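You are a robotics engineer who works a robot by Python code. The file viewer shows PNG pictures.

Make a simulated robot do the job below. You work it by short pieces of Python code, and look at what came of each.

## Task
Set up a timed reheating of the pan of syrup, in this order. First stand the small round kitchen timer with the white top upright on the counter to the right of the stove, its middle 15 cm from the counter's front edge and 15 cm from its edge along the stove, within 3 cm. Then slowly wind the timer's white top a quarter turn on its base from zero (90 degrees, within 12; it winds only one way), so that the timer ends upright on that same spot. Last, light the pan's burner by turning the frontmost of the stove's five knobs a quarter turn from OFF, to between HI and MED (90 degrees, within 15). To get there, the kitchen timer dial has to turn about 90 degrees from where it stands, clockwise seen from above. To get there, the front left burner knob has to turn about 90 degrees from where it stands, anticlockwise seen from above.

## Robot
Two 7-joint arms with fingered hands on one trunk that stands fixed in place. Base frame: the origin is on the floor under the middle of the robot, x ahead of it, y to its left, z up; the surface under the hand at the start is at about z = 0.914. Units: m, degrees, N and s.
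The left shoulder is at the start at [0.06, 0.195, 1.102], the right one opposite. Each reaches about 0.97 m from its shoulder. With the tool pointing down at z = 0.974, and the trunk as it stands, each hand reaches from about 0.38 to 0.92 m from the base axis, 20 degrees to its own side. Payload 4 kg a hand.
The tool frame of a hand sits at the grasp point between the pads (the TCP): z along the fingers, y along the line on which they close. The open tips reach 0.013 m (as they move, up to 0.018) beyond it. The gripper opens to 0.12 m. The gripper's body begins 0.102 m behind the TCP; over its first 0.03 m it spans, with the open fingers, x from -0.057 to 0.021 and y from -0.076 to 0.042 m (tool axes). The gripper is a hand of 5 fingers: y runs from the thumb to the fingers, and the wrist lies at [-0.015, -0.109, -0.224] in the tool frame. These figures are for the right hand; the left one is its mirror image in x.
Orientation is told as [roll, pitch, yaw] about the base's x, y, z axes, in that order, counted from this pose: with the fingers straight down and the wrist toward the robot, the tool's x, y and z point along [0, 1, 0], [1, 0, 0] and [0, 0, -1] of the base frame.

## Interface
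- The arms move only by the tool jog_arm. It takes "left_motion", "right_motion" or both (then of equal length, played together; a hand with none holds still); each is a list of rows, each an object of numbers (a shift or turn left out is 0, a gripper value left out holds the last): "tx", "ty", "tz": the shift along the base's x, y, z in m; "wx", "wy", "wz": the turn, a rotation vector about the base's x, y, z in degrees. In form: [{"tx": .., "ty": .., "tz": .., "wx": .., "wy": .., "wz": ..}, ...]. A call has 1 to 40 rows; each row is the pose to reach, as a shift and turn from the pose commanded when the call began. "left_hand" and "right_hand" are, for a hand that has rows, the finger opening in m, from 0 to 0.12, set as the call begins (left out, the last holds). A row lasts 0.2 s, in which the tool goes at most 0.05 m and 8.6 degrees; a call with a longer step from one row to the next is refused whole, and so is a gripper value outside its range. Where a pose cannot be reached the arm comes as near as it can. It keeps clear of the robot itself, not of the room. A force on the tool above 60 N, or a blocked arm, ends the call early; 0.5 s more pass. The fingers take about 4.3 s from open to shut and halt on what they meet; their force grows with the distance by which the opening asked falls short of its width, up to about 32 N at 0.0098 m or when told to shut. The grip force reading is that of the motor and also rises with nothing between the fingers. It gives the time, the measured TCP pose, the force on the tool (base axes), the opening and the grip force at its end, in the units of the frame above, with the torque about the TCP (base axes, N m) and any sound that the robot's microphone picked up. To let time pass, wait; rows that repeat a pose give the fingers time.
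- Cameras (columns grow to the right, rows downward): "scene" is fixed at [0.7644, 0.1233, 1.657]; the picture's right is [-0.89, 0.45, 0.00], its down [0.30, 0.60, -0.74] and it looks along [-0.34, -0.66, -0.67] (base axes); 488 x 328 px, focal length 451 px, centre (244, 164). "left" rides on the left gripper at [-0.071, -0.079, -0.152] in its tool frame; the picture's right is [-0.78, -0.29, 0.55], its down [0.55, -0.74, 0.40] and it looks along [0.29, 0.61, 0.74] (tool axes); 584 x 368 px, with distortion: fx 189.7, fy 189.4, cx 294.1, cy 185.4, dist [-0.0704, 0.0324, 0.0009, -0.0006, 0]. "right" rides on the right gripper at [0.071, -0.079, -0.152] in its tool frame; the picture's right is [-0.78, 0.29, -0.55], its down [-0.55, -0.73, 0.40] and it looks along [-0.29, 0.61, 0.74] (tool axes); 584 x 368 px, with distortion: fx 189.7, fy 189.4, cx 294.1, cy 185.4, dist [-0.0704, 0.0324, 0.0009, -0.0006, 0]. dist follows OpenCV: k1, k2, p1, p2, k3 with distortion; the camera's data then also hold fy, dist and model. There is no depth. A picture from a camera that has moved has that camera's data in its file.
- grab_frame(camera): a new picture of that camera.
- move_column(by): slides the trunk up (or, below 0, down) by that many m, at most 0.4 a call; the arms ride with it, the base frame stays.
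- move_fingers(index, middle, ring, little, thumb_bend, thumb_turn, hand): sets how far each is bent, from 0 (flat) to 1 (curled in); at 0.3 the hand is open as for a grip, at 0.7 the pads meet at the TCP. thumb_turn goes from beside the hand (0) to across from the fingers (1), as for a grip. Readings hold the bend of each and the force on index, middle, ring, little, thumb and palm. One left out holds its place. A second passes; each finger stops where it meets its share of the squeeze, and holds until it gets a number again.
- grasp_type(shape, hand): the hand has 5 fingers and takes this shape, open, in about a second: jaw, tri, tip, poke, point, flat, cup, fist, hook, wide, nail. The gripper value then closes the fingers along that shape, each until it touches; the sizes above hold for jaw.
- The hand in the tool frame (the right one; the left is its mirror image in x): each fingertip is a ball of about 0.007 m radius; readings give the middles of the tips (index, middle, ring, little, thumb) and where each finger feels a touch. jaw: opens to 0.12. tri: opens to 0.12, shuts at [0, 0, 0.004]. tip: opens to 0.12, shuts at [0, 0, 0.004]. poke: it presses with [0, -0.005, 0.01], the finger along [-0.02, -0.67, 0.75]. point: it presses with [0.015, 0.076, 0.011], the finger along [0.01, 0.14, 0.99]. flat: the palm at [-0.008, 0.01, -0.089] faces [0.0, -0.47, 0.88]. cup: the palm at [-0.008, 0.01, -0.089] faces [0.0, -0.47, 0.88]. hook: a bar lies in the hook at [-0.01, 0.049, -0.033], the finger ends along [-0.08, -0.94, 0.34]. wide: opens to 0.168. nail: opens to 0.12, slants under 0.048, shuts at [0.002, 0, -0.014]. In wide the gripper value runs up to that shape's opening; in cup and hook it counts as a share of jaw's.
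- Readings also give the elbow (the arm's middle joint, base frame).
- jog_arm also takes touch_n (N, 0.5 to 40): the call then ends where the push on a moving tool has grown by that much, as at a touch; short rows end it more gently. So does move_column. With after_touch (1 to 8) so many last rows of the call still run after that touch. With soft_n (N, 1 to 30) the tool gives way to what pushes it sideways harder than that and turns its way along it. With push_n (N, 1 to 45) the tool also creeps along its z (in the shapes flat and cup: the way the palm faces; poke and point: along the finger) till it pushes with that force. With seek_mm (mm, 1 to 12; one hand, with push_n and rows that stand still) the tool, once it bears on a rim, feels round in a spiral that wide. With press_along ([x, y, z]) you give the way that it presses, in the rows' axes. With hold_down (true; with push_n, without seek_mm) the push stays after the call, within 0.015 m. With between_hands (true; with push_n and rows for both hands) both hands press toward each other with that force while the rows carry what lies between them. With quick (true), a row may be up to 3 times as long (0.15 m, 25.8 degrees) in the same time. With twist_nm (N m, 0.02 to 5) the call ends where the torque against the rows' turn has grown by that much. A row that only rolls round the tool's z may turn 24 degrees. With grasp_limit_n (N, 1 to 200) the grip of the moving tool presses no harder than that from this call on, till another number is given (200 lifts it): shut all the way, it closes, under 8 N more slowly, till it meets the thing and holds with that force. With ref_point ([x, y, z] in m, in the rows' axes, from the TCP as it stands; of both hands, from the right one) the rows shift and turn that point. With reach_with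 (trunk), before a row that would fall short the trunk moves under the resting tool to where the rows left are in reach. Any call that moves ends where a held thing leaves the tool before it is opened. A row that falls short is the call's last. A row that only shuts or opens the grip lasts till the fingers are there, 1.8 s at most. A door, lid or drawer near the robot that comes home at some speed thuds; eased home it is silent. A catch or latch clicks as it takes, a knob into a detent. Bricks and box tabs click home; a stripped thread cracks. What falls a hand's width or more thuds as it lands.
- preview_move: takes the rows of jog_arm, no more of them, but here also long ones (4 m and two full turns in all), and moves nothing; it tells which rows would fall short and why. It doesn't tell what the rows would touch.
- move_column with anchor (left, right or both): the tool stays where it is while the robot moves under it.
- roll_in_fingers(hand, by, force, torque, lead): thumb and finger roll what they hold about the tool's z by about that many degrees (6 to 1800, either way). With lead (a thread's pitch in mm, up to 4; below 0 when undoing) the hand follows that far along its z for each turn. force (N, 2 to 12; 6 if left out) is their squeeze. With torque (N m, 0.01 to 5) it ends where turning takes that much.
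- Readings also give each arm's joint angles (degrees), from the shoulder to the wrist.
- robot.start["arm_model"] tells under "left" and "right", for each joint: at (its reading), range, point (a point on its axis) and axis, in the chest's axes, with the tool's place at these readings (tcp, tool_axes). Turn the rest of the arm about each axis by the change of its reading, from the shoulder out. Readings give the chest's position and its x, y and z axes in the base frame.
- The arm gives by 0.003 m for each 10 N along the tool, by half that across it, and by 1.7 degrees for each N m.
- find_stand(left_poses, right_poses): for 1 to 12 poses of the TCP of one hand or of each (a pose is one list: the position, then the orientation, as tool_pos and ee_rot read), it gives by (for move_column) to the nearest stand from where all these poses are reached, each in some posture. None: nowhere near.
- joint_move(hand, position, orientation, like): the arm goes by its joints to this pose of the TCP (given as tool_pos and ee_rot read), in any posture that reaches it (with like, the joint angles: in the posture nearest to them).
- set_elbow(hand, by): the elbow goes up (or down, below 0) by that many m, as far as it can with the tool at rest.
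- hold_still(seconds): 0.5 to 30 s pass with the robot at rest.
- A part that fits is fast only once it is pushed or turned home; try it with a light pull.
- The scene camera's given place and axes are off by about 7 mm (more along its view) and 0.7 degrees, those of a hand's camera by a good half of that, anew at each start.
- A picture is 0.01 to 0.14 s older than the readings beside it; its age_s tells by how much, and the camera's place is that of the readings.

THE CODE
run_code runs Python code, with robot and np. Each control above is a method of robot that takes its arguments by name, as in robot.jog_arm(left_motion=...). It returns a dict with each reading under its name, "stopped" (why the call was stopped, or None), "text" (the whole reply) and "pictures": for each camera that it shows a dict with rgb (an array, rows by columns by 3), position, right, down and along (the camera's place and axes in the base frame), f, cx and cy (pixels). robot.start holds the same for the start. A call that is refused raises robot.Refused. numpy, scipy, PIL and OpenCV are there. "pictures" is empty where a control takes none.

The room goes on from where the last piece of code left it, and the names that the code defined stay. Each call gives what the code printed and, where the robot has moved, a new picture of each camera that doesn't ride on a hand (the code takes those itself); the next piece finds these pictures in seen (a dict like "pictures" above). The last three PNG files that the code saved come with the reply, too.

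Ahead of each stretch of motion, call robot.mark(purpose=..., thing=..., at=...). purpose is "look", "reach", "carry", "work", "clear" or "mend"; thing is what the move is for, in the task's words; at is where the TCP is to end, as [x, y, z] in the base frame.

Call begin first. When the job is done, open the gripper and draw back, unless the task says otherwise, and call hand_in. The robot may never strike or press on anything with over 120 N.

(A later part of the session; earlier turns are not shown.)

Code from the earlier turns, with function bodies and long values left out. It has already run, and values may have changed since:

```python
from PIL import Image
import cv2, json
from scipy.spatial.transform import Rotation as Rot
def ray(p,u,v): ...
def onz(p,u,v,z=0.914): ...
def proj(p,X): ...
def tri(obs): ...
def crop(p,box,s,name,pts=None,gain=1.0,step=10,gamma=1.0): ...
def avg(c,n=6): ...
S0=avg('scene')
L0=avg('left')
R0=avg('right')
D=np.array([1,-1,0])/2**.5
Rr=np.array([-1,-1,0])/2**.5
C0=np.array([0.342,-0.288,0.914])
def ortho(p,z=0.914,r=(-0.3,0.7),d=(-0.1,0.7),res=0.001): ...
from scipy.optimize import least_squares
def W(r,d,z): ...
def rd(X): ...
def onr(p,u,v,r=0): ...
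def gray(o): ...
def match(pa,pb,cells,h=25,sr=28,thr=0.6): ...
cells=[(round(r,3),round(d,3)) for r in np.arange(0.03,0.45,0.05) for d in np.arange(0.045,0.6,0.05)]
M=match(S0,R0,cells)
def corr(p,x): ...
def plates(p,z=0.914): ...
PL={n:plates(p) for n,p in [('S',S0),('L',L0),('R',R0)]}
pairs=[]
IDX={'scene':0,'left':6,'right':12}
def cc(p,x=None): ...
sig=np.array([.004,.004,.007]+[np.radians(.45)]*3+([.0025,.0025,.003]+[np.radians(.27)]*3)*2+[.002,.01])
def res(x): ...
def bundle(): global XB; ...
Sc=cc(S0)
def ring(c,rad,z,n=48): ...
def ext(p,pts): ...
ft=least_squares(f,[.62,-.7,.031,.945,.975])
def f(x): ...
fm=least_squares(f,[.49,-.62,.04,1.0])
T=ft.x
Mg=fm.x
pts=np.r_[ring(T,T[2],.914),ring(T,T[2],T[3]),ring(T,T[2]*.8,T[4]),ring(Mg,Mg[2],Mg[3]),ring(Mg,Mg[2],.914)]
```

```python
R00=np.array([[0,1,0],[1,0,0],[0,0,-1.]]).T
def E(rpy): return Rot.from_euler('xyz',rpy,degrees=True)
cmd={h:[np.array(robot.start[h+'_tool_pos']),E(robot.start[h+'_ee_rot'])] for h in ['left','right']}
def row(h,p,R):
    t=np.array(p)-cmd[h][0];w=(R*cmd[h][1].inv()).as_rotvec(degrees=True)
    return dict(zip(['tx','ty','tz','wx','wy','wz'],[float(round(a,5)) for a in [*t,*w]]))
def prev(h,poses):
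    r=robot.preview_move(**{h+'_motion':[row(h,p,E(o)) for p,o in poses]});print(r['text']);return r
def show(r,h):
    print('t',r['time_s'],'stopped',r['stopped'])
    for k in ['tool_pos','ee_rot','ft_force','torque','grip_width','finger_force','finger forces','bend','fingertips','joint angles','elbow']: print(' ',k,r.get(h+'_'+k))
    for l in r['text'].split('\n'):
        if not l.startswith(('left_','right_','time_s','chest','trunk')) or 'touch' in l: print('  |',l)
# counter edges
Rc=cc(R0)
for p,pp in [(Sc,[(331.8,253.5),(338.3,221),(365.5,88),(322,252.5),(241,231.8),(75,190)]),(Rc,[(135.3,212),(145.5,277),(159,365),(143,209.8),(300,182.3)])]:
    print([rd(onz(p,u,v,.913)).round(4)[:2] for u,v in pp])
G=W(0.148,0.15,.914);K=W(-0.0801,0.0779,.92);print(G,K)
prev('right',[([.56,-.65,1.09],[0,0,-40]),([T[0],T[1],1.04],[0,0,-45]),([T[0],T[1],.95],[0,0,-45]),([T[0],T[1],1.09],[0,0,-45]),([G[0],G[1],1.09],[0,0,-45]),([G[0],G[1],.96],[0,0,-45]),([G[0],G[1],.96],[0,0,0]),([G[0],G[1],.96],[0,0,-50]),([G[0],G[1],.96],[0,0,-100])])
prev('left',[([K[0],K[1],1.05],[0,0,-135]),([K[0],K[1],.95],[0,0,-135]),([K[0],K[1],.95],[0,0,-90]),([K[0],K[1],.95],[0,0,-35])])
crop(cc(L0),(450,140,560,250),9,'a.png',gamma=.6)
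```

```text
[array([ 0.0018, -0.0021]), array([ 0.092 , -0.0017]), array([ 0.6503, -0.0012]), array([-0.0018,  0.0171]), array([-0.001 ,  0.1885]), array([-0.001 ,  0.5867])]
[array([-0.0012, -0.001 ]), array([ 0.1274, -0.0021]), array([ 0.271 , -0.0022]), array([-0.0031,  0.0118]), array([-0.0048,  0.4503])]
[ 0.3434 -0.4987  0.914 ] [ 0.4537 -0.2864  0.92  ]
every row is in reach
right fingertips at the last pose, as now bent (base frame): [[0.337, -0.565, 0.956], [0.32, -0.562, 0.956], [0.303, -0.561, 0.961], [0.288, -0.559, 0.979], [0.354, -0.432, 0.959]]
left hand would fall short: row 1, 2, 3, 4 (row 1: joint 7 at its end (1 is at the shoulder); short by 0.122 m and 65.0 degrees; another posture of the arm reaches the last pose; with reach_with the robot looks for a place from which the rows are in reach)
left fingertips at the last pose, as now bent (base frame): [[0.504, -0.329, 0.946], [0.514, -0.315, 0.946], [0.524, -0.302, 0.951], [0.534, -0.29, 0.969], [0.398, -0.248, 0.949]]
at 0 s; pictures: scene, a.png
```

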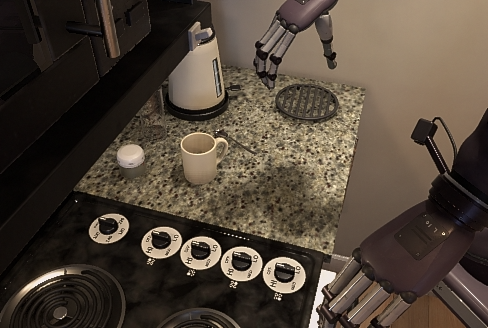

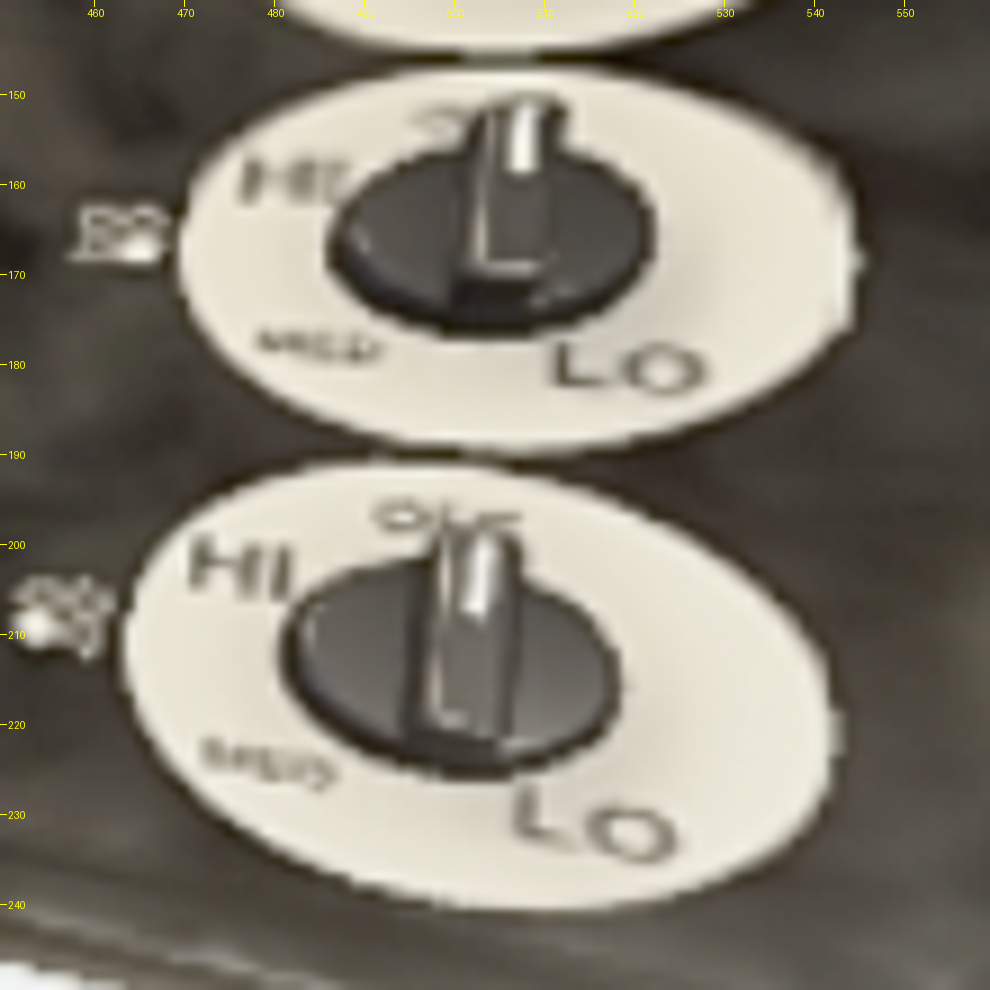

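```python
G=W(0.149,0.148,.914);print(G)
pre=[([T[0],T[1],1.04],[0,0,-45]),([T[0],T[1],.95],[0,0,-45]),([T[0],T[1],1.09],[0,0,-45]),([G[0],G[1],1.09],[0,0,-20]),([G[0],G[1],.96],[0,0,-10]),([G[0],G[1],.96],[0,0,-100]),([G[0],G[1],1.02],[0,0,-100])]
prev('right',pre+[([K[0],K[1],1.02],[0,0,-135]),([K[0],K[1],.945],[0,0,-135]),([K[0],K[1],.945],[0,0,-90]),([K[0],K[1],.945],[0,0,-35])])
prev('right',pre+[([K[0],K[1],1.02],[0,0,45]),([K[0],K[1],.945],[0,0,45]),([K[0],K[1],.945],[0,0,90]),([K[0],K[1],.945],[0,0,140])])
prev('right',pre+[([K[0],K[1],1.02],[0,0,-45]),([K[0],K[1],.945],[0,0,-45]),([K[0],K[1],.945],[0,0,0]),([K[0],K[1],.945],[0,0,50])])
prev('left',[([K[0],K[1],1.05],[0,0,45]),([K[0],K[1],.945],[0,0,45]),([K[0],K[1],.945],[0,0,90]),([K[0],K[1],.945],[0,0,140])])
prev('left',[([K[0],K[1],1.05],[0,0,-45]),([K[0],K[1],.945],[0,0,-45]),([K[0],K[1],.945],[0,0,0]),([K[0],K[1],.945],[0,0,50])])
```

```text
[ 0.3413 -0.498   0.914 ]
right hand would fall short: row 8, 9, 10 (row 8: the arm would meet the other arm; short by 0.065 m and 9.0 degrees; another posture of the arm reaches the last pose; with reach_with the robot looks for a place from which the rows are in reach)
right fingertips at the last pose, as now bent (base frame): [[0.511, -0.319, 0.941], [0.501, -0.333, 0.941], [0.492, -0.348, 0.946], [0.485, -0.361, 0.964], [0.397, -0.248, 0.944]]
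every row is in reach
right fingertips at the last pose, as now bent (base frame): [[0.397, -0.248, 0.941], [0.408, -0.235, 0.941], [0.418, -0.221, 0.946], [0.427, -0.209, 0.964], [0.504, -0.329, 0.944]]
every row is in reach
right fingertips at the last pose, as now bent (base frame): [[0.491, -0.231, 0.941], [0.504, -0.242, 0.941], [0.518, -0.252, 0.946], [0.53, -0.261, 0.964], [0.41, -0.337, 0.944]]
left hand would fall short: row 4 (row 4: joint 5, 6 at its end (1 is at the shoulder); short by 0.001 m and 47.0 degrees; no clear posture reaches the last pose from here; it does with the tool turned by [-19.0, -23.0, 0.0] degrees about the base axes; with reach_with the robot looks for a place from which the rows are in reach)
left fingertips at the last pose, as now bent (base frame): [[0.405, -0.238, 0.941], [0.394, -0.251, 0.941], [0.382, -0.264, 0.946], [0.372, -0.275, 0.964], [0.504, -0.329, 0.944]]
every row is in reach
left fingertips at the last pose, as now bent (base frame): [[0.5, -0.238, 0.941], [0.487, -0.227, 0.941], [0.475, -0.216, 0.946], [0.464, -0.205, 0.964], [0.41, -0.337, 0.944]]
at 0 s; pictures: scene
```

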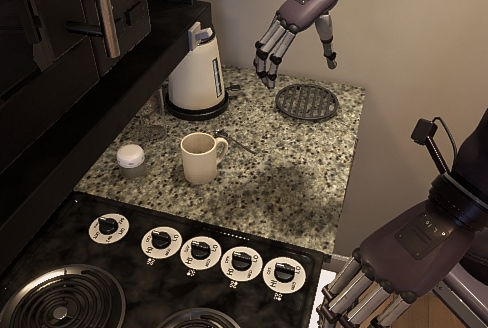

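```python
from scipy.interpolate import PchipInterpolator
def path(h,wps,v=0.18,w=32,n=None):
    # smooth rows through waypoints [(pos,rpy)], eased at both ends
    P_=[np.r_[cmd[h][0],0,0,0]]+[np.r_[p,(E(o)*cmd[h][1].inv()).as_rotvec(degrees=True)] for p,o in wps]
    P_=np.array(P_);dl=np.diff(P_,axis=0)
    s=np.r_[0,np.cumsum(np.maximum(np.maximum(np.linalg.norm(dl[:,:3],axis=1)/v,np.linalg.norm(dl[:,3:],axis=1)/w),1e-4))]
    f=PchipInterpolator(s,P_)
    n=n or int(np.ceil(s[-1]/0.2))+2
    k=np.arange(1,n+1);wt=np.minimum(1,np.minimum(k,n+1-k)/3);u=np.cumsum(wt)/wt.sum()*s[-1]
    return [row(h,q[:3],Rot.from_rotvec(q[3:],degrees=True)*cmd[h][1]) for q in f(u)]
def go(h,wps,hand=None,v=0.18,w=32,n=None,hold=0,**kw):
    global last
    rows=path(h,wps,v,w,n);rows+= [rows[-1]]*hold
    a={h+'_motion':rows,**kw}
    if hand is not None: a[h+'_hand']=hand
    last=r=robot.jog_arm(**a)
    if r['stopped'] or any(k in kw for k in ['push_n','soft_n']) or np.linalg.norm(np.array(r[h+'_tool_pos'])-wps[-1][0])>0.004:
        cmd[h]=[np.array(r[h+'_tool_pos']),E(r[h+'_ee_rot'])]
    else: cmd[h]=[np.array(wps[-1][0],float),E(wps[-1][1])]
    show(r,h);return r
def pic(c,n=4):
    p=avg(c,n);p['cam']=c;return p
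def full(p,name,s=2,pts=None,**k): crop(p,(0,0,p['rgb'].shape[1],p['rgb'].shape[0]),s,name,pts,step=50,**k)
robot.mark(purpose='reach',thing='kitchen timer',at=[float(T[0]),float(T[1]),0.96])
r=robot.grasp_type(shape='tri',hand='right');show(r,'right')
r=go('right',[([.56,-.665,1.115],[0,0,-37]),([T[0]+.0015,T[1]+.0015,1.035],[0,0,-45])],hand=0.098)
R1=pic('right');S1=pic('scene')
pts=np.r_[ring(T,T[2],.914),ring(T,T[2],T[3]),ring(T,T[2]*.8,T[4])]
full(cc(R1),'a.png');crop(cc(R1),(200,190,320,300),8,'b.png',pts);crop(cc(S1),(80,40,260,200),6,'c.png')
```

```text
t 0.9 stopped None
  tool_pos [0.3279, -0.472, 1.2303]
  ee_rot [0.1, 0.1, -0.2]
  ft_force [0.5, 0.2, -0.4]
  torque [-0.01, 0.01, 0.01]
  grip_width 0.12
  finger_force 0.0
  finger forces [0.0, 0.0, 0.0, 0.1, 0.0, 0.1]
  bend [0.3, 0.3, 0.92, 0.92, 0.3, 0.97]
  fingertips [[0.0094, 0.0668, 0.0051], [-0.009, 0.067, 0.0047], [-0.0241, -0.01, -0.0596], [-0.0377, -0.011, -0.067], [-0.0006, -0.0675, 0.0008]]
  joint angles [22.5, -28.1, -2.4, 107.3, -0.9, 59.4, -31.6]
  elbow [-0.0625, -0.2614, 1.427]
t 5.2 stopped None
  tool_pos [0.6192, -0.7112, 1.0376]
  ee_rot [0.1, 0.0, -44.7]
  ft_force [-0.4, 0.1, 0.5]
  torque [0.02, 0.0, 0.0]
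  grip_width 0.097
  finger_force 0.0
  finger forces [0.0, 0.0, 0.0, 0.0, 0.0, 0.0]
  bend [0.38, 0.37, 0.95, 0.96, 0.37, 0.98]
  fingertips [[0.0078, 0.0564, 0.0042], [-0.0094, 0.0563, 0.0038], [-0.0236, -0.0106, -0.066], [-0.0367, -0.0108, -0.0741], [-0.0002, -0.0569, 0.004]]
  joint angles [29.2, 35.9, -6.1, 59.0, -26.3, 38.6, 20.8]
  elbow [0.2641, -0.3967, 1.3102]
  | right joints allow a turn about the tool's z of: [60.0, -40.0]
at 5 s; pictures: scene, a.png, b.png, c.png
```

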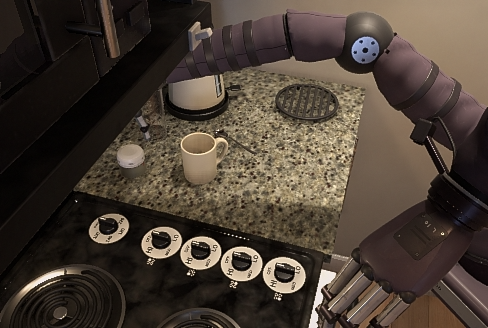

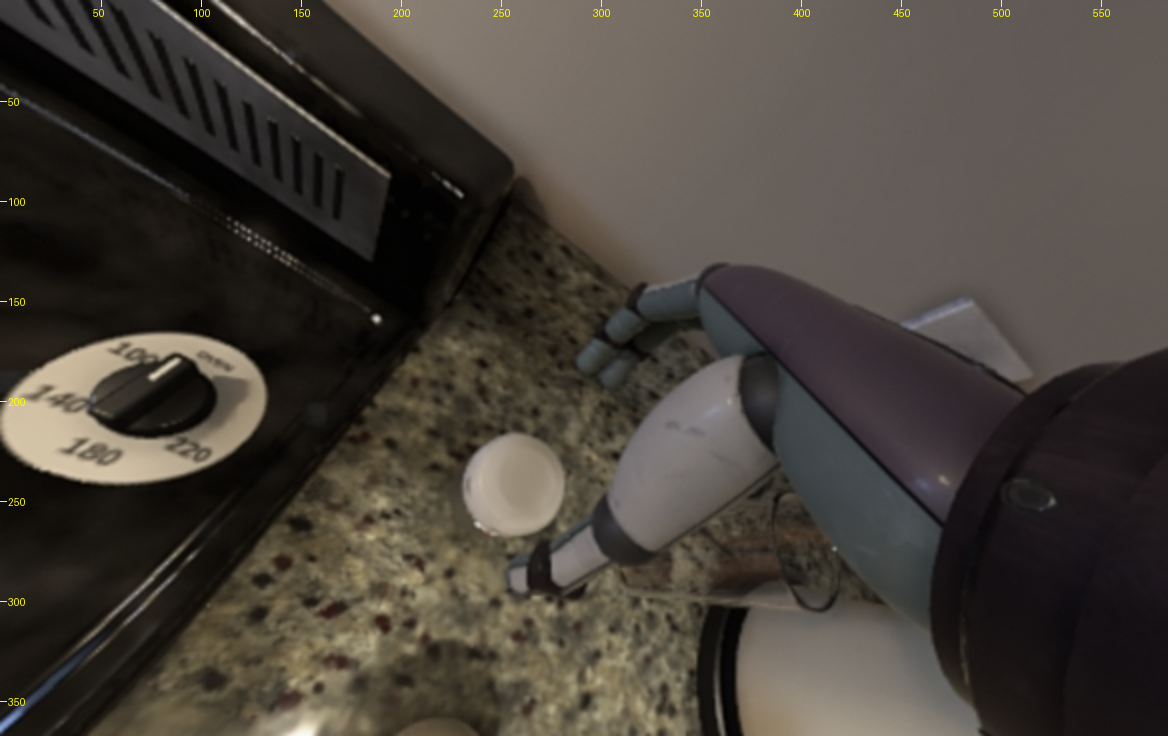

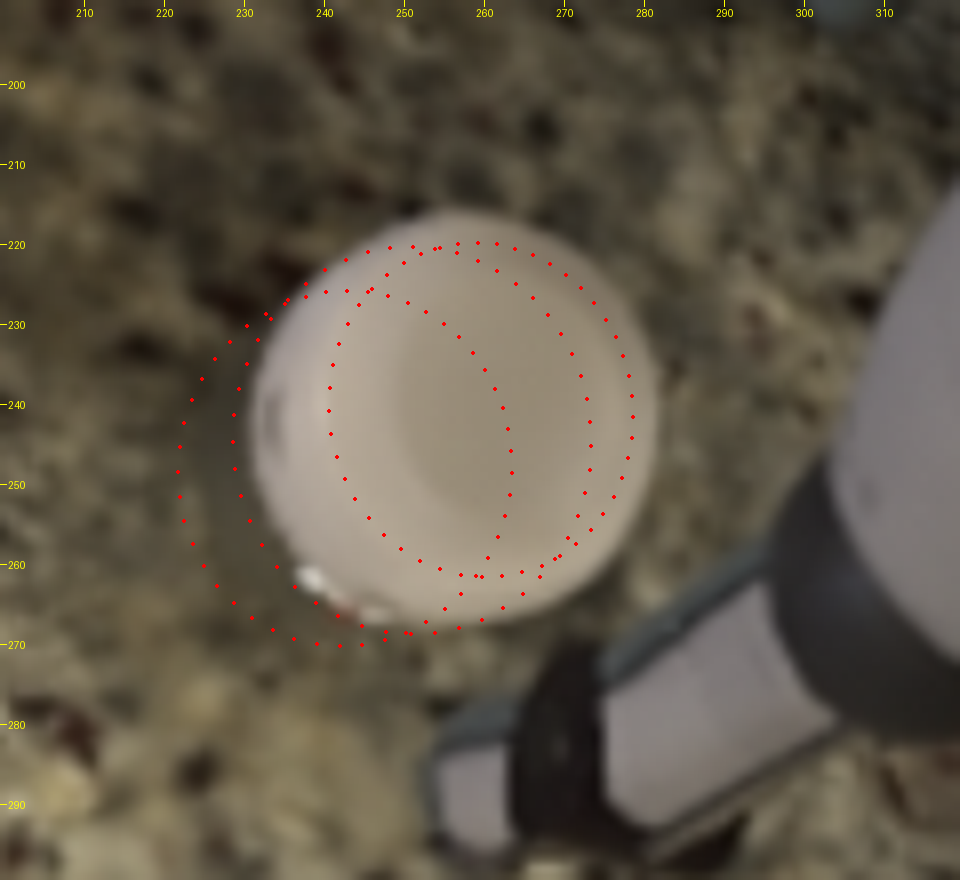

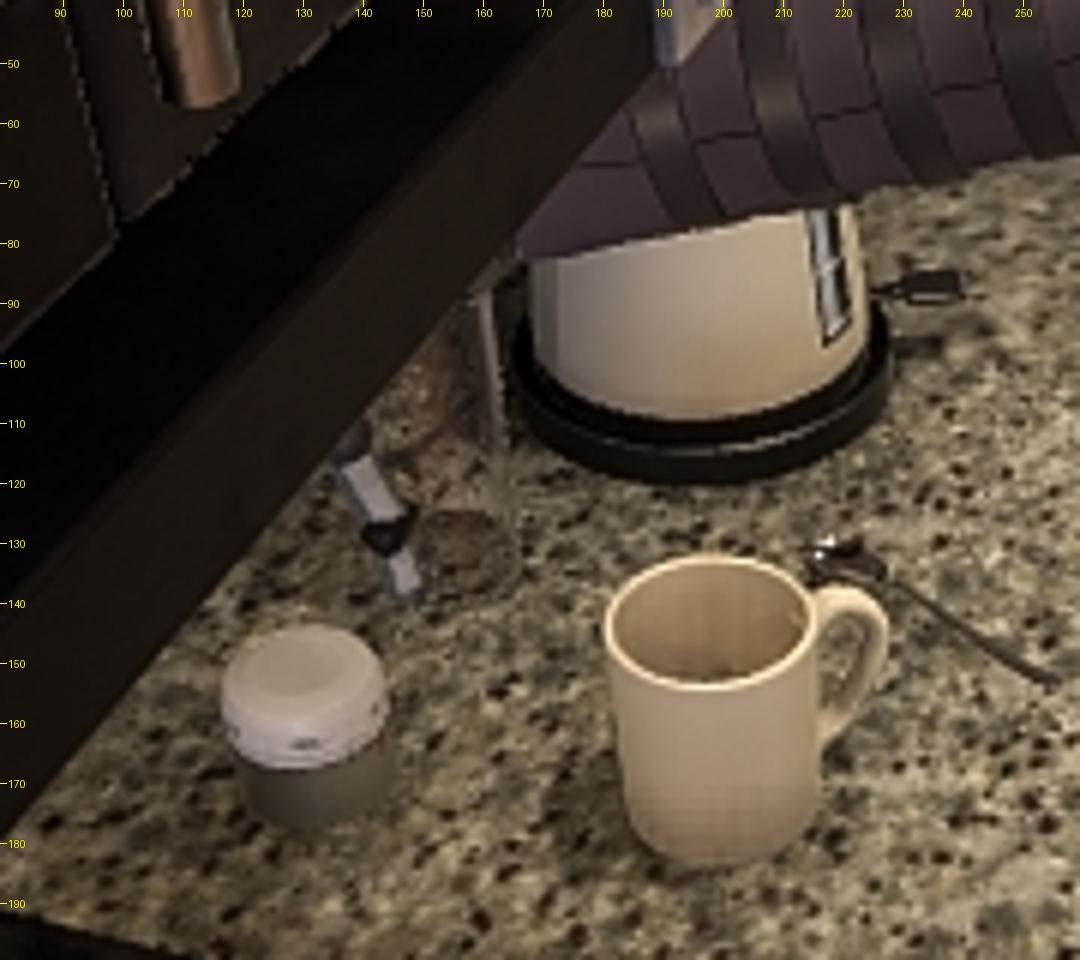

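```python
def addpairs(pa,pb,cells,thr=0.88,**k):
    A,B=cc(pa),cc(pb);M=match(A,B,cells,sr=10,**k);n=0
    for (r,d),v in M.items():
        if v[2]>thr: pairs.append((pa,proj(A,W(r,d,.914))[0],pb,proj(B,W(r+v[0],d+v[1],.914))[0],0));n+=1;print((float(r),float(d)),np.array(v))
    return n
cells=[(round(r,3),round(d,3)) for r in np.arange(0.03,0.3,0.035) for d in np.arange(0.25,0.6,0.035)]
addpairs(S0,R1,cells,h=20)
pl=plates(R1);print(pl.get(4))
if 4 in pl and pl[4][3]<.0005: pairs.append((S0,PL['S'][4][0],R1,pl[4][0],1))
bundle()
from scipy.spatial import ConvexHull
def hulld(uv,q):
    h=ConvexHull(uv);return (q@h.equations[:,:2].T+h.equations[:,2]).max(1)
def px(l,x0,y0,s): return np.array(l)/s-.5+np.array([x0,y0])
oR=px([(250,430),(262,350),(300,295),(380,235),(460,208),(540,228),(620,300),(656,410),(635,510),(570,592),(450,628),(360,610),(275,535)],200,190,8)
oS=px([(153,415),(170,365),(220,324),(290,307),(350,322),(388,365),(403,425),(385,472),(330,510),(260,523),(195,505),(163,465)],100,110,9)
def topm(x):
    cx,cy,R,z0,z1,R1_,rr=x;o=[ring((cx,cy),R,z0,90)]
    for a in np.radians([0,22,45,68,90]): o.append(ring((cx,cy),R1_-rr+rr*np.cos(a),z1-rr+rr*np.sin(a),90))
    return np.concatenate(o)
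def f(x):
    m=topm(x);return np.r_[hulld(proj(cc(R1),m),oR),hulld(proj(cc(S0),m),oS)*2,(x[6]-.01)/.01]
ft=least_squares(f,[T[0],T[1],.0315,.9466,.973,.029,.01],x_scale=.001,diff_step=1e-4);print(ft.x,ft.fun);TM=ft.x
crop(cc(R1),(200,190,320,300),8,'b.png',np.r_[topm(TM)[::3],ring(TM,TM[2],.9135)],gamma=.7)
print(rd(np.r_[TM[:2],0]))
```

```text
(0.03, 0.39) [0.0045 0.0041 0.9814]
(0.03, 0.425) [0.0044 0.0041 0.9702]
(0.03, 0.46) [0.0043 0.0042 0.9764]
(0.03, 0.495) [0.0044 0.0045 0.9687]
(0.03, 0.53) [0.0042 0.0047 0.9788]
(0.03, 0.565) [0.0039 0.005  0.9825]
(0.065, 0.39) [0.0044 0.0041 0.987 ]
(0.065, 0.425) [0.0043 0.0042 0.9843]
(0.065, 0.565) [0.0043 0.0051 0.9633]
(0.1, 0.39) [0.0043 0.0045 0.8954]
(0.1, 0.425) [0.0043 0.0043 0.9861]
(0.135, 0.425) [0.0041 0.0042 0.945 ]
(0.17, 0.425) [0.0044 0.0044 0.9002]
(0.24, 0.46) [0.0041 0.0047 0.9181]
(0.275, 0.46) [0.0042 0.0045 0.9195]
(array([ 81.0908, 200.5749]), array([-0.0808,  0.4564,  0.914 ]), np.float64(0.041475186963313135), np.float64(0.00010306682522804423))
scene [0.0016 0.0002 0.0118] [0.1729 0.9483 0.0684]
left [ 0.0003 -0.0001 -0.0035] [-0.0403  0.1367 -0.1113]
right [ 0.0009  0.0017 -0.0015] [-0.3066  0.4297  0.0241]
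[0.913  0.9194] rms px 0.09501267414540736
[ 0.6157 -0.7122  0.0309  0.9495  0.9751  0.0313  0.0111] [-0.234   0.3881  0.1861  0.0152  0.901   0.4495  0.2062  0.153  -0.1895  0.2659  0.1505 -0.3992 -0.0151 -0.5527 -0.8276 -0.3575  0.4031  0.2039 -0.4547
  0.2155 -0.0953  0.1559  0.2304 -0.3199 -0.1523  0.1089]
[0.1064 0.4935 0.    ]
at 5 s; pictures: b.png
```

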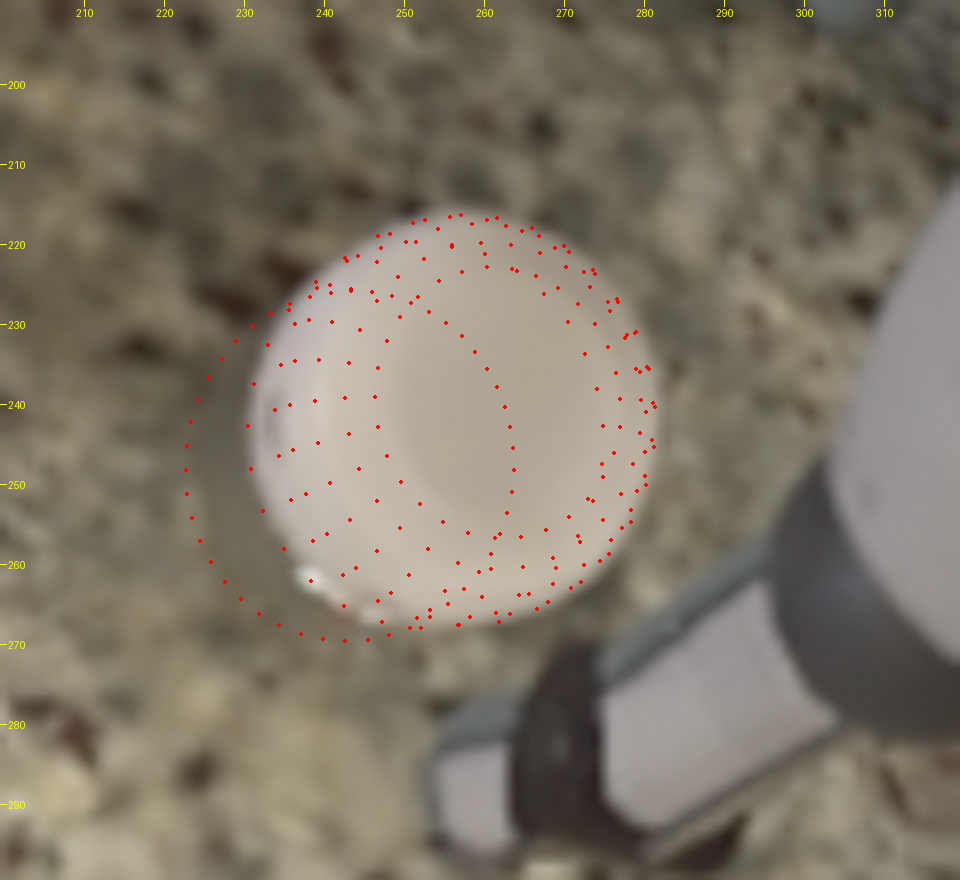

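```python
def sync(h): cmd[h]=[np.array(last[h+'_tool_pos']),E(last[h+'_ee_rot'])]
sync('right')
robot.mark(purpose='reach',thing='kitchen timer',at=[0.6162,-0.7118,0.9595])
r=go('right',[([.6162,-.7118,1.0],[0,0,-45]),([.6162,-.7118,.9595],[0,0,-45])],hand=0.08,v=0.08)
R2=pic('right');S2=pic('scene')
def tips(r,h):
    A=E(r[h+'_ee_rot']).as_matrix()@R00;return np.array(r[h+'_tool_pos'])+np.array(r[h+'_fingertips'])@A.T
print(tips(r,'right'))
pts=np.r_[topm(TM)[::5],tips(r,'right')]
crop(cc(R2),(220,140,370,300),6,'b.png',pts,gamma=.7);crop(cc(S2),(80,90,200,200),8,'c.png',tips(r,'right'),gamma=.7)
```

```text
t 7.1 stopped None
  tool_pos [0.6159, -0.7101, 0.9576]
  ee_rot [0.0, 0.2, -45.2]
  ft_force [0.2, 0.1, -0.4]
  torque [0.0, 0.04, -0.04]
  grip_width 0.0797
  finger_force 0.1
  finger forces [0.1, 0.1, 0.0, 0.0, 0.0, 0.0]
  bend [0.43, 0.44, 0.95, 0.96, 0.43, 0.99]
  fingertips [[0.0087, 0.0474, 0.0045], [-0.008, 0.047, 0.0045], [-0.0236, -0.0106, -0.066], [-0.0367, -0.0108, -0.0741], [0.0005, -0.0482, 0.0037]]
  joint angles [28.8, 39.2, -10.7, 66.2, -26.7, 27.9, 24.6]
  elbow [0.2779, -0.4043, 1.2931]
  | right joints allow a turn about the tool's z of: [60.0, -50.0]
[[ 0.6555 -0.7376  0.9529]
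 [ 0.6433 -0.7491  0.9529]
 [ 0.5918 -0.7194  1.0236]
 [ 0.5824 -0.7285  1.0317]
 [ 0.5823 -0.6755  0.9541]]
at 7 s; pictures: scene, b.png, c.png
```

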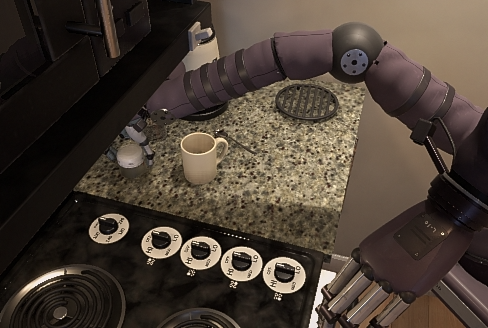

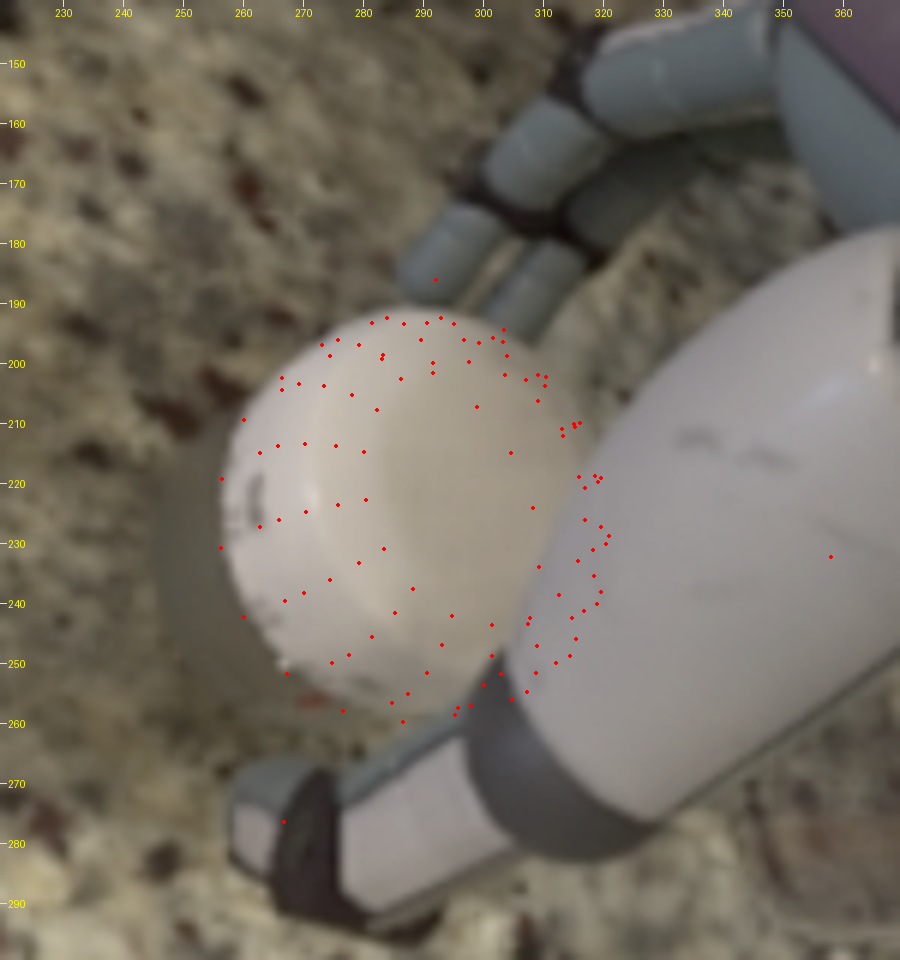

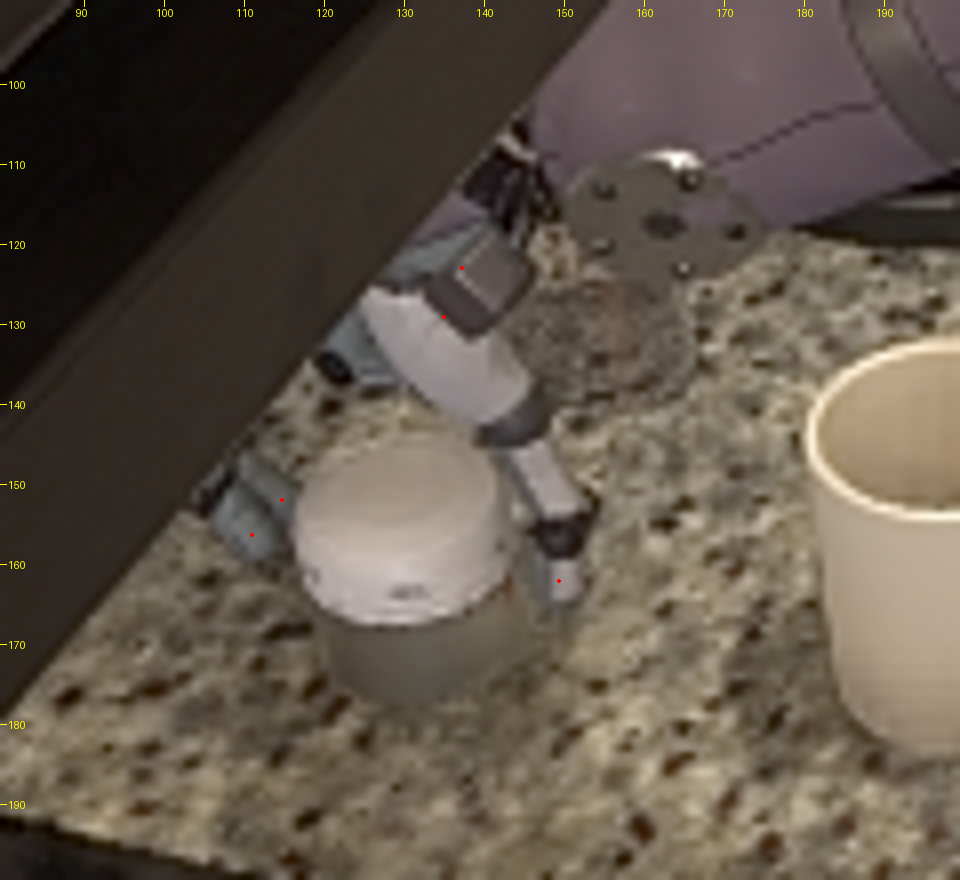

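```python
sync('right')
r=go('right',[([.6165,-.7125,.9595],[0,0,-45])],hand=0.0,n=2,hold=4,grasp_limit_n=12)
R3=pic('right');S3=pic('scene')
print(tips(r,'right'))
crop(cc(R3),(220,140,370,300),6,'b.png',None,gamma=.7);crop(cc(S3),(80,90,200,200),8,'c.png',tips(r,'right'),gamma=.7)
```

```text
t 8.8 stopped None
  tool_pos [0.6169, -0.7126, 0.9603]
  ee_rot [0.0, 0.2, -45.2]
  ft_force [1.1, -0.1, 0.3]
  torque [0.02, 0.02, -0.01]
  grip_width 0.0545
  finger_force 11.6
  finger forces [5.3, 6.4, 0.0, 0.0, 11.3, 0.0]
  bend [0.53, 0.52, 0.99, 1.0, 0.51, 1.0]
  fingertips [[0.0092, 0.0334, 0.0042], [-0.0088, 0.0335, 0.0049], [-0.0236, -0.0092, -0.073], [-0.037, -0.009, -0.0786], [0.0001, -0.0376, 0.0037]]
  joint angles [29.3, 39.6, -10.0, 65.0, -26.6, 28.7, 24.0]
  elbow [0.2794, -0.3991, 1.2906]
  | right_touch: [[0.0067, 0.0289, 0.0026], [-0.0089, 0.0286, 0.0052], -, -, [-0.0001, -0.0324, 0.0042]]
  | right joints allow a turn about the tool's z of: [60.0, -50.0]
[[ 0.647  -0.7298  0.956 ]
 [ 0.6342 -0.7426  0.9553]
 [ 0.5939 -0.7229  1.0333]
 [ 0.5845 -0.7325  1.0389]
 [ 0.5905 -0.6858  0.9567]]
at 9 s; pictures: scene, b.png, c.png
```

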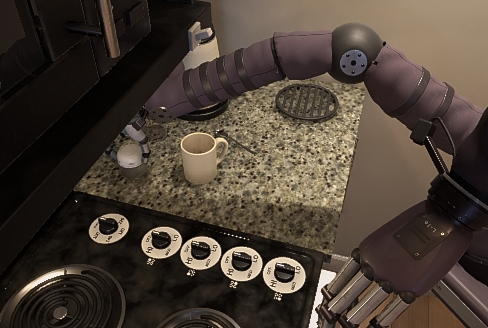

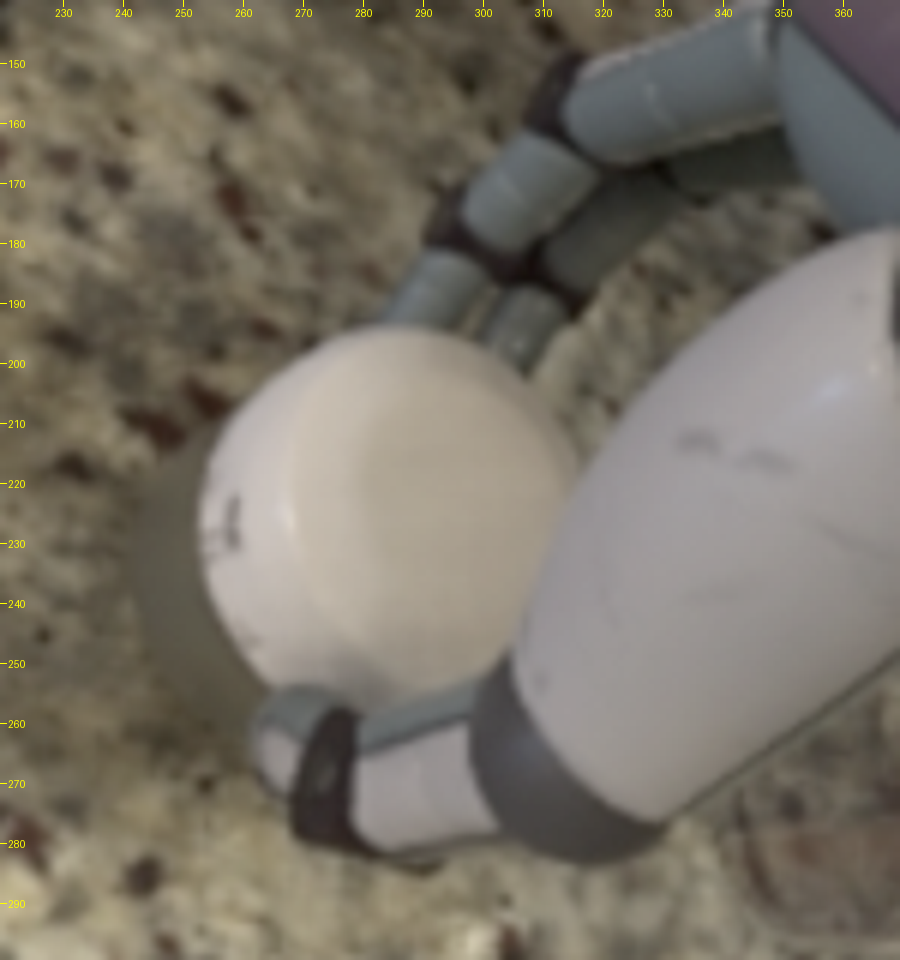

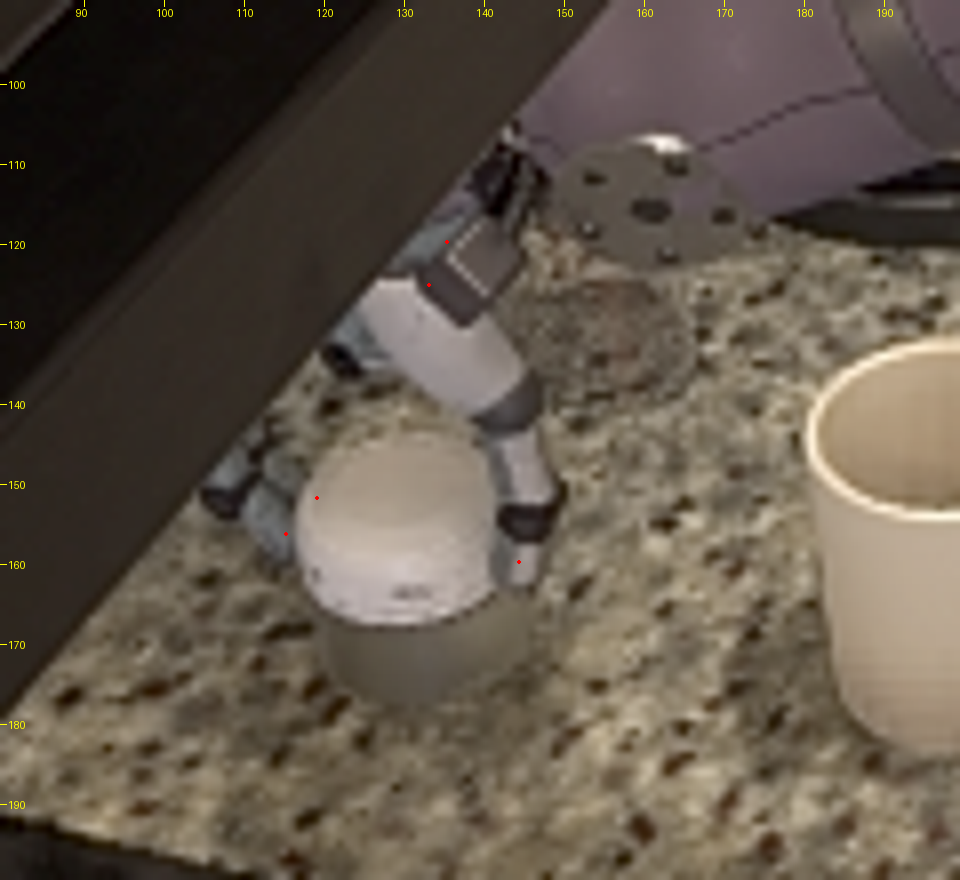

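```python
for p,pp in [(cc(S0),[(331.8,253.5),(338.3,221),(365.5,88),(322,252.5),(241,231.8),(75,190)]),(cc(R0),[(135.3,212),(145.5,277),(159,365),(143,209.8),(300,182.3)])]:
    print([rd(onz(p,u,v,.913)).round(4)[:2] for u,v in pp])
e1=np.mean([rd(onz(cc(S0),331.8,253.5,.913)),rd(onz(cc(R0),135.3,212,.913))],0)
G=W(e1[0]+.15,e1[1]+.15,.913);print('G',G,rd(G))
def tcp_for(c,yaw,z,off=(-0.0005,-0.002)):
    A=E([0,0,yaw]).as_matrix()@R00;p=np.r_[c[:2],z]-A@np.r_[off,0];return p
wp=[(W(.106,.491,1.0),[0,0,-45]),(W(.11,.462,1.065),[0,0,-47]),(W(.12,.39,1.098),[0,0,-52]),(W(.138,.26,1.098),[0,0,-59]),(W(.149,.175,1.05),[0,0,-64]),(tcp_for(G,-65,.975),[0,0,-65])]
pr=prev('right',wp+[(tcp_for(G,-65,.96),[0,0,-65]),(tcp_for(G,0,.96),[0,0,0]),(tcp_for(G,45,.96),[0,0,45]),(tcp_for(G,-55,.96),[0,0,-55])])
assert 'every row is in reach' in pr['text']
robot.mark(purpose='carry',thing='kitchen timer',at=[float(a) for a in tcp_for(G,-65,.96)])
r=go('right',wp,v=0.14)
R4=pic('right');S4=pic('scene')
full(cc(R4),'a.png',pts=ring(G,.031,.913));crop(cc(R4),(220,140,370,300),6,'b.png',None,gamma=.7);crop(cc(S4),(220,110,340,230),8,'c.png',ring(G,.031,.913),gamma=.7)
```

```text
[array([ 0.0054, -0.0019]), array([ 0.0957, -0.0018]), array([ 0.6546, -0.0025]), array([0.0019, 0.0173]), array([0.0033, 0.189 ]), array([0.005 , 0.5885])]
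[array([ 0.0028, -0.0004]), array([ 0.1312, -0.0021]), array([ 0.2748, -0.0027]), array([0.001 , 0.0123]), array([0.0006, 0.4511])]
G [ 0.3383 -0.5022  0.913 ] [0.1541 0.1488 0.913 ]
every row is in reach
right fingertips at the last pose, as now bent (base frame): [[0.367, -0.526, 0.956], [0.353, -0.537, 0.955], [0.316, -0.51, 1.033], [0.304, -0.516, 1.039], [0.319, -0.473, 0.956]]
t 15.2 stopped None
  tool_pos [0.3404, -0.5029, 0.9752]
  ee_rot [-0.3, 0.0, -64.8]
  ft_force [0.2, 0.4, -2.1]
  torque [-0.02, 0.01, -0.02]
  grip_width 0.0538
  finger_force 11.9
  finger forces [6.2, 6.8, 0.0, 0.0, 12.8, 0.0]
  bend [0.52, 0.52, 1.0, 1.0, 0.52, 1.0]
  fingertips [[0.0085, 0.0337, 0.004], [-0.0082, 0.0343, 0.0042], [-0.0244, -0.0063, -0.0787], [-0.038, -0.0068, -0.0845], [0.0006, -0.0357, 0.0035]]
  joint angles [-59.5, 37.0, -103.2, 135.1, 21.5, 6.6, 11.1]
  elbow [0.1954, -0.1433, 1.4271]
  | right_touch: [[0.0073, 0.0287, 0.0042], [-0.0072, 0.0295, 0.0048], -, -, [-0.0002, -0.0305, 0.0037]]
  | right joints allow a turn about the tool's z of: [60.0, -30.0]
at 15 s; pictures: scene, a.png, b.png, c.png
```

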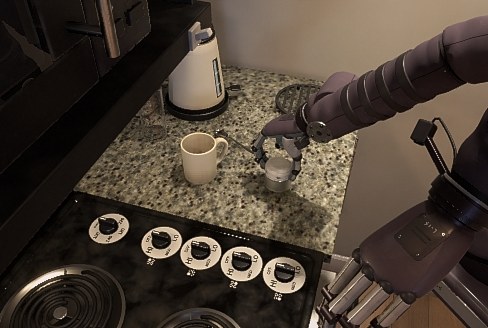

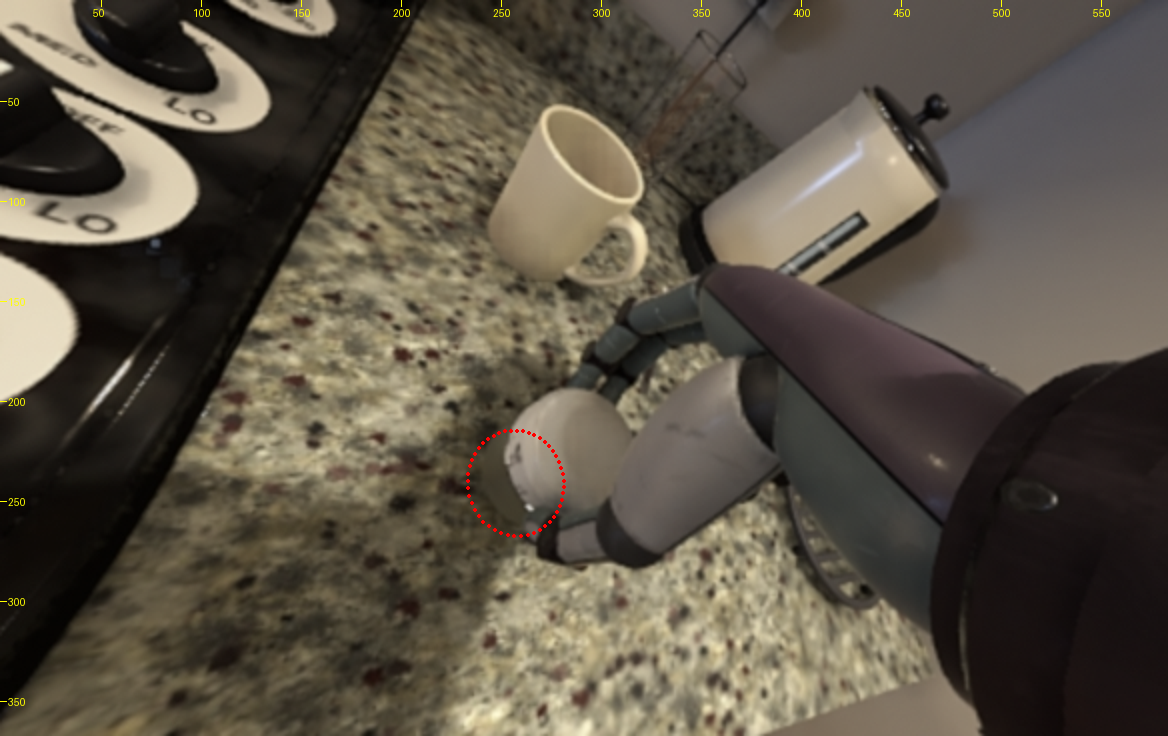

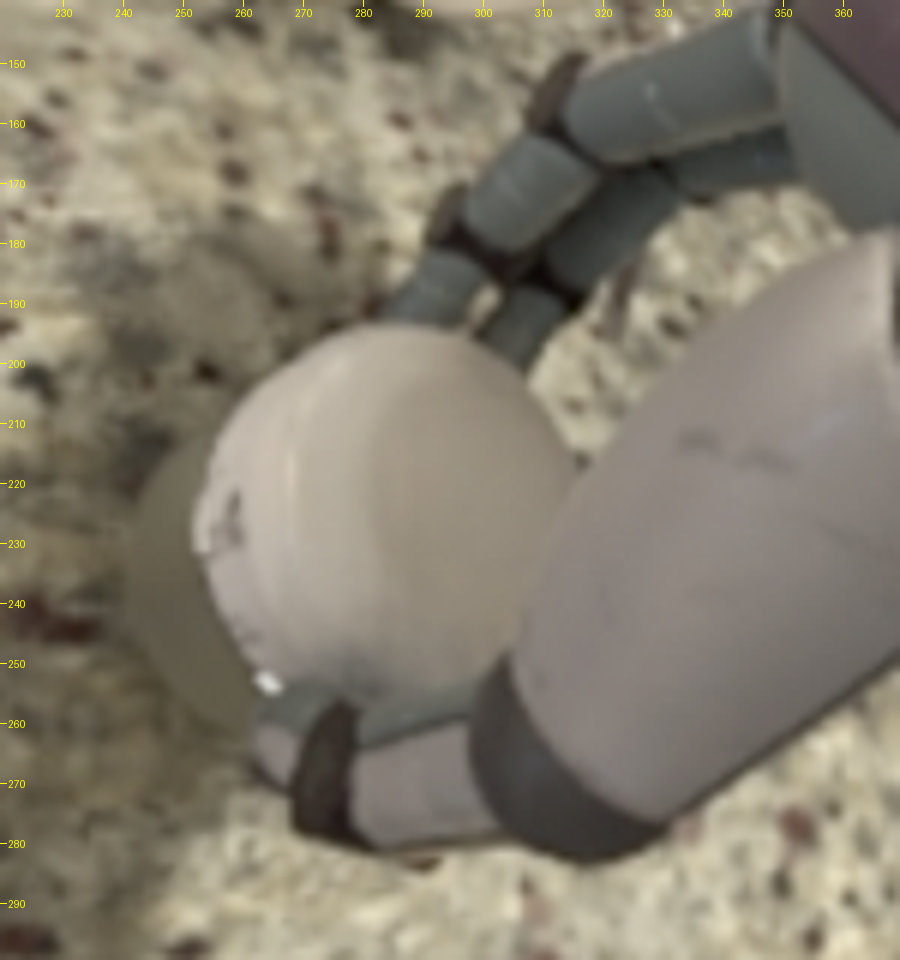

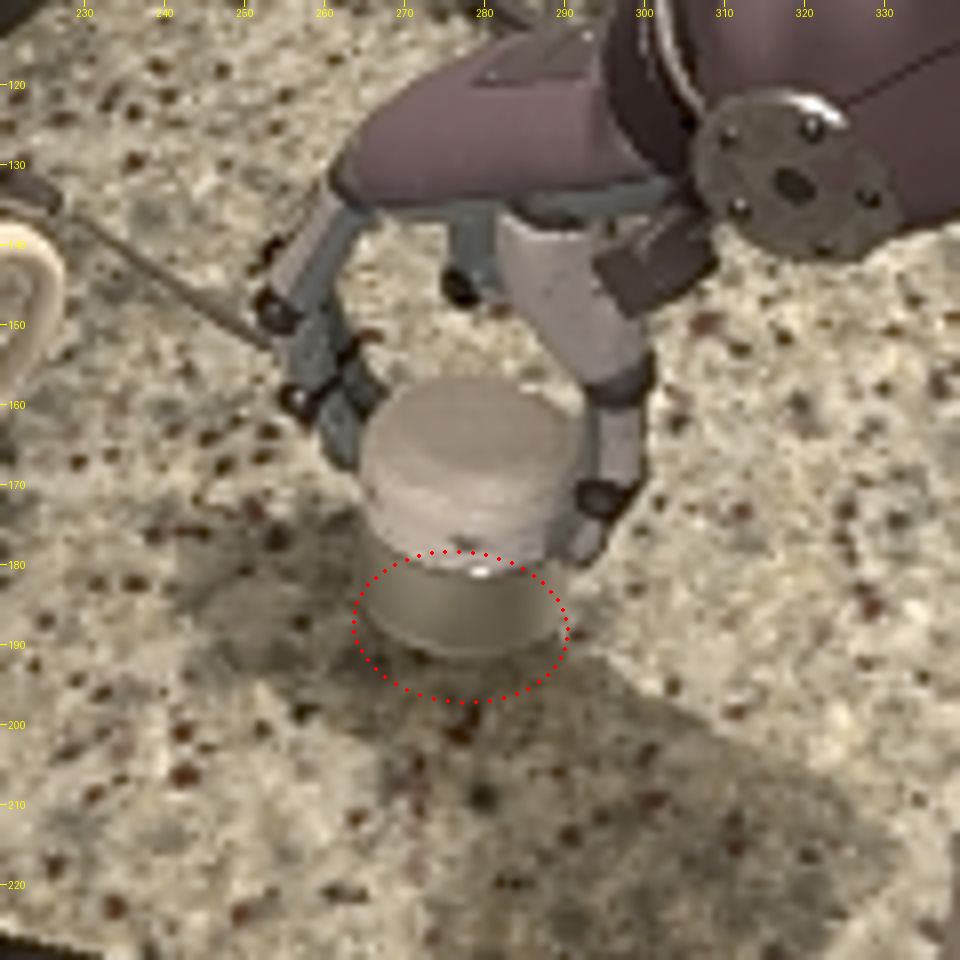

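```python
r=go('right',[(tcp_for(G,-65,.955),[0,0,-65])],n=8,touch_n=3)
prev('right',[(tcp_for(G,0,.96),[0,0,0]),(tcp_for(G,45,.96),[0,0,45]),(tcp_for(G,-55,.96),[0,0,-55])])
R5=pic('right');S5=pic('scene')
crop(cc(R5),(220,140,370,300),6,'b.png',ring(G,.031,.913),gamma=.7);crop(cc(S5),(220,110,340,230),8,'c.png',ring(G,.031,.913),gamma=.7)
```

```text
t 17.2 stopped stopped in row 8 (right hand): the force on the tool changed by as much as was asked; the commanded pose now lies on the row's line, as far along as the tool got
  tool_pos [0.3399, -0.5032, 0.9591]
  ee_rot [-0.3, 0.0, -64.8]
  ft_force [0.7, 0.9, -1.1]
  torque [0.01, 0.04, 0.03]
  grip_width 0.0541
  finger_force 11.8
  finger forces [6.4, 7.3, 0.0, 0.0, 13.2, 0.1]
  bend [0.52, 0.52, 1.0, 1.0, 0.52, 1.0]
  fingertips [[0.0085, 0.0337, 0.004], [-0.0082, 0.0343, 0.0042], [-0.0244, -0.0063, -0.0787], [-0.038, -0.0068, -0.0845], [0.0006, -0.0357, 0.0035]]
  joint angles [-56.5, 36.2, -99.7, 135.8, 22.0, 3.9, 11.0]
  elbow [0.2039, -0.1541, 1.4258]
  | right_touch: [[0.0077, 0.0287, 0.0053], [-0.0072, 0.03, 0.0056], -, -, [0.0001, -0.0311, 0.0036]]
  | right joints allow a turn about the tool's z of: [60.0, -30.0]
  | stopped in row 8 (right hand): the force on the tool changed by as much as was asked; the commanded pose now lies on the row's line, as far along as the tool got
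every row is in reach
right fingertips at the last pose, as now bent (base frame): [[0.367, -0.527, 0.957], [0.353, -0.537, 0.956], [0.317, -0.513, 1.039], [0.305, -0.52, 1.045], [0.32, -0.474, 0.957]]
at 17 s; pictures: scene, b.png, c.png
```

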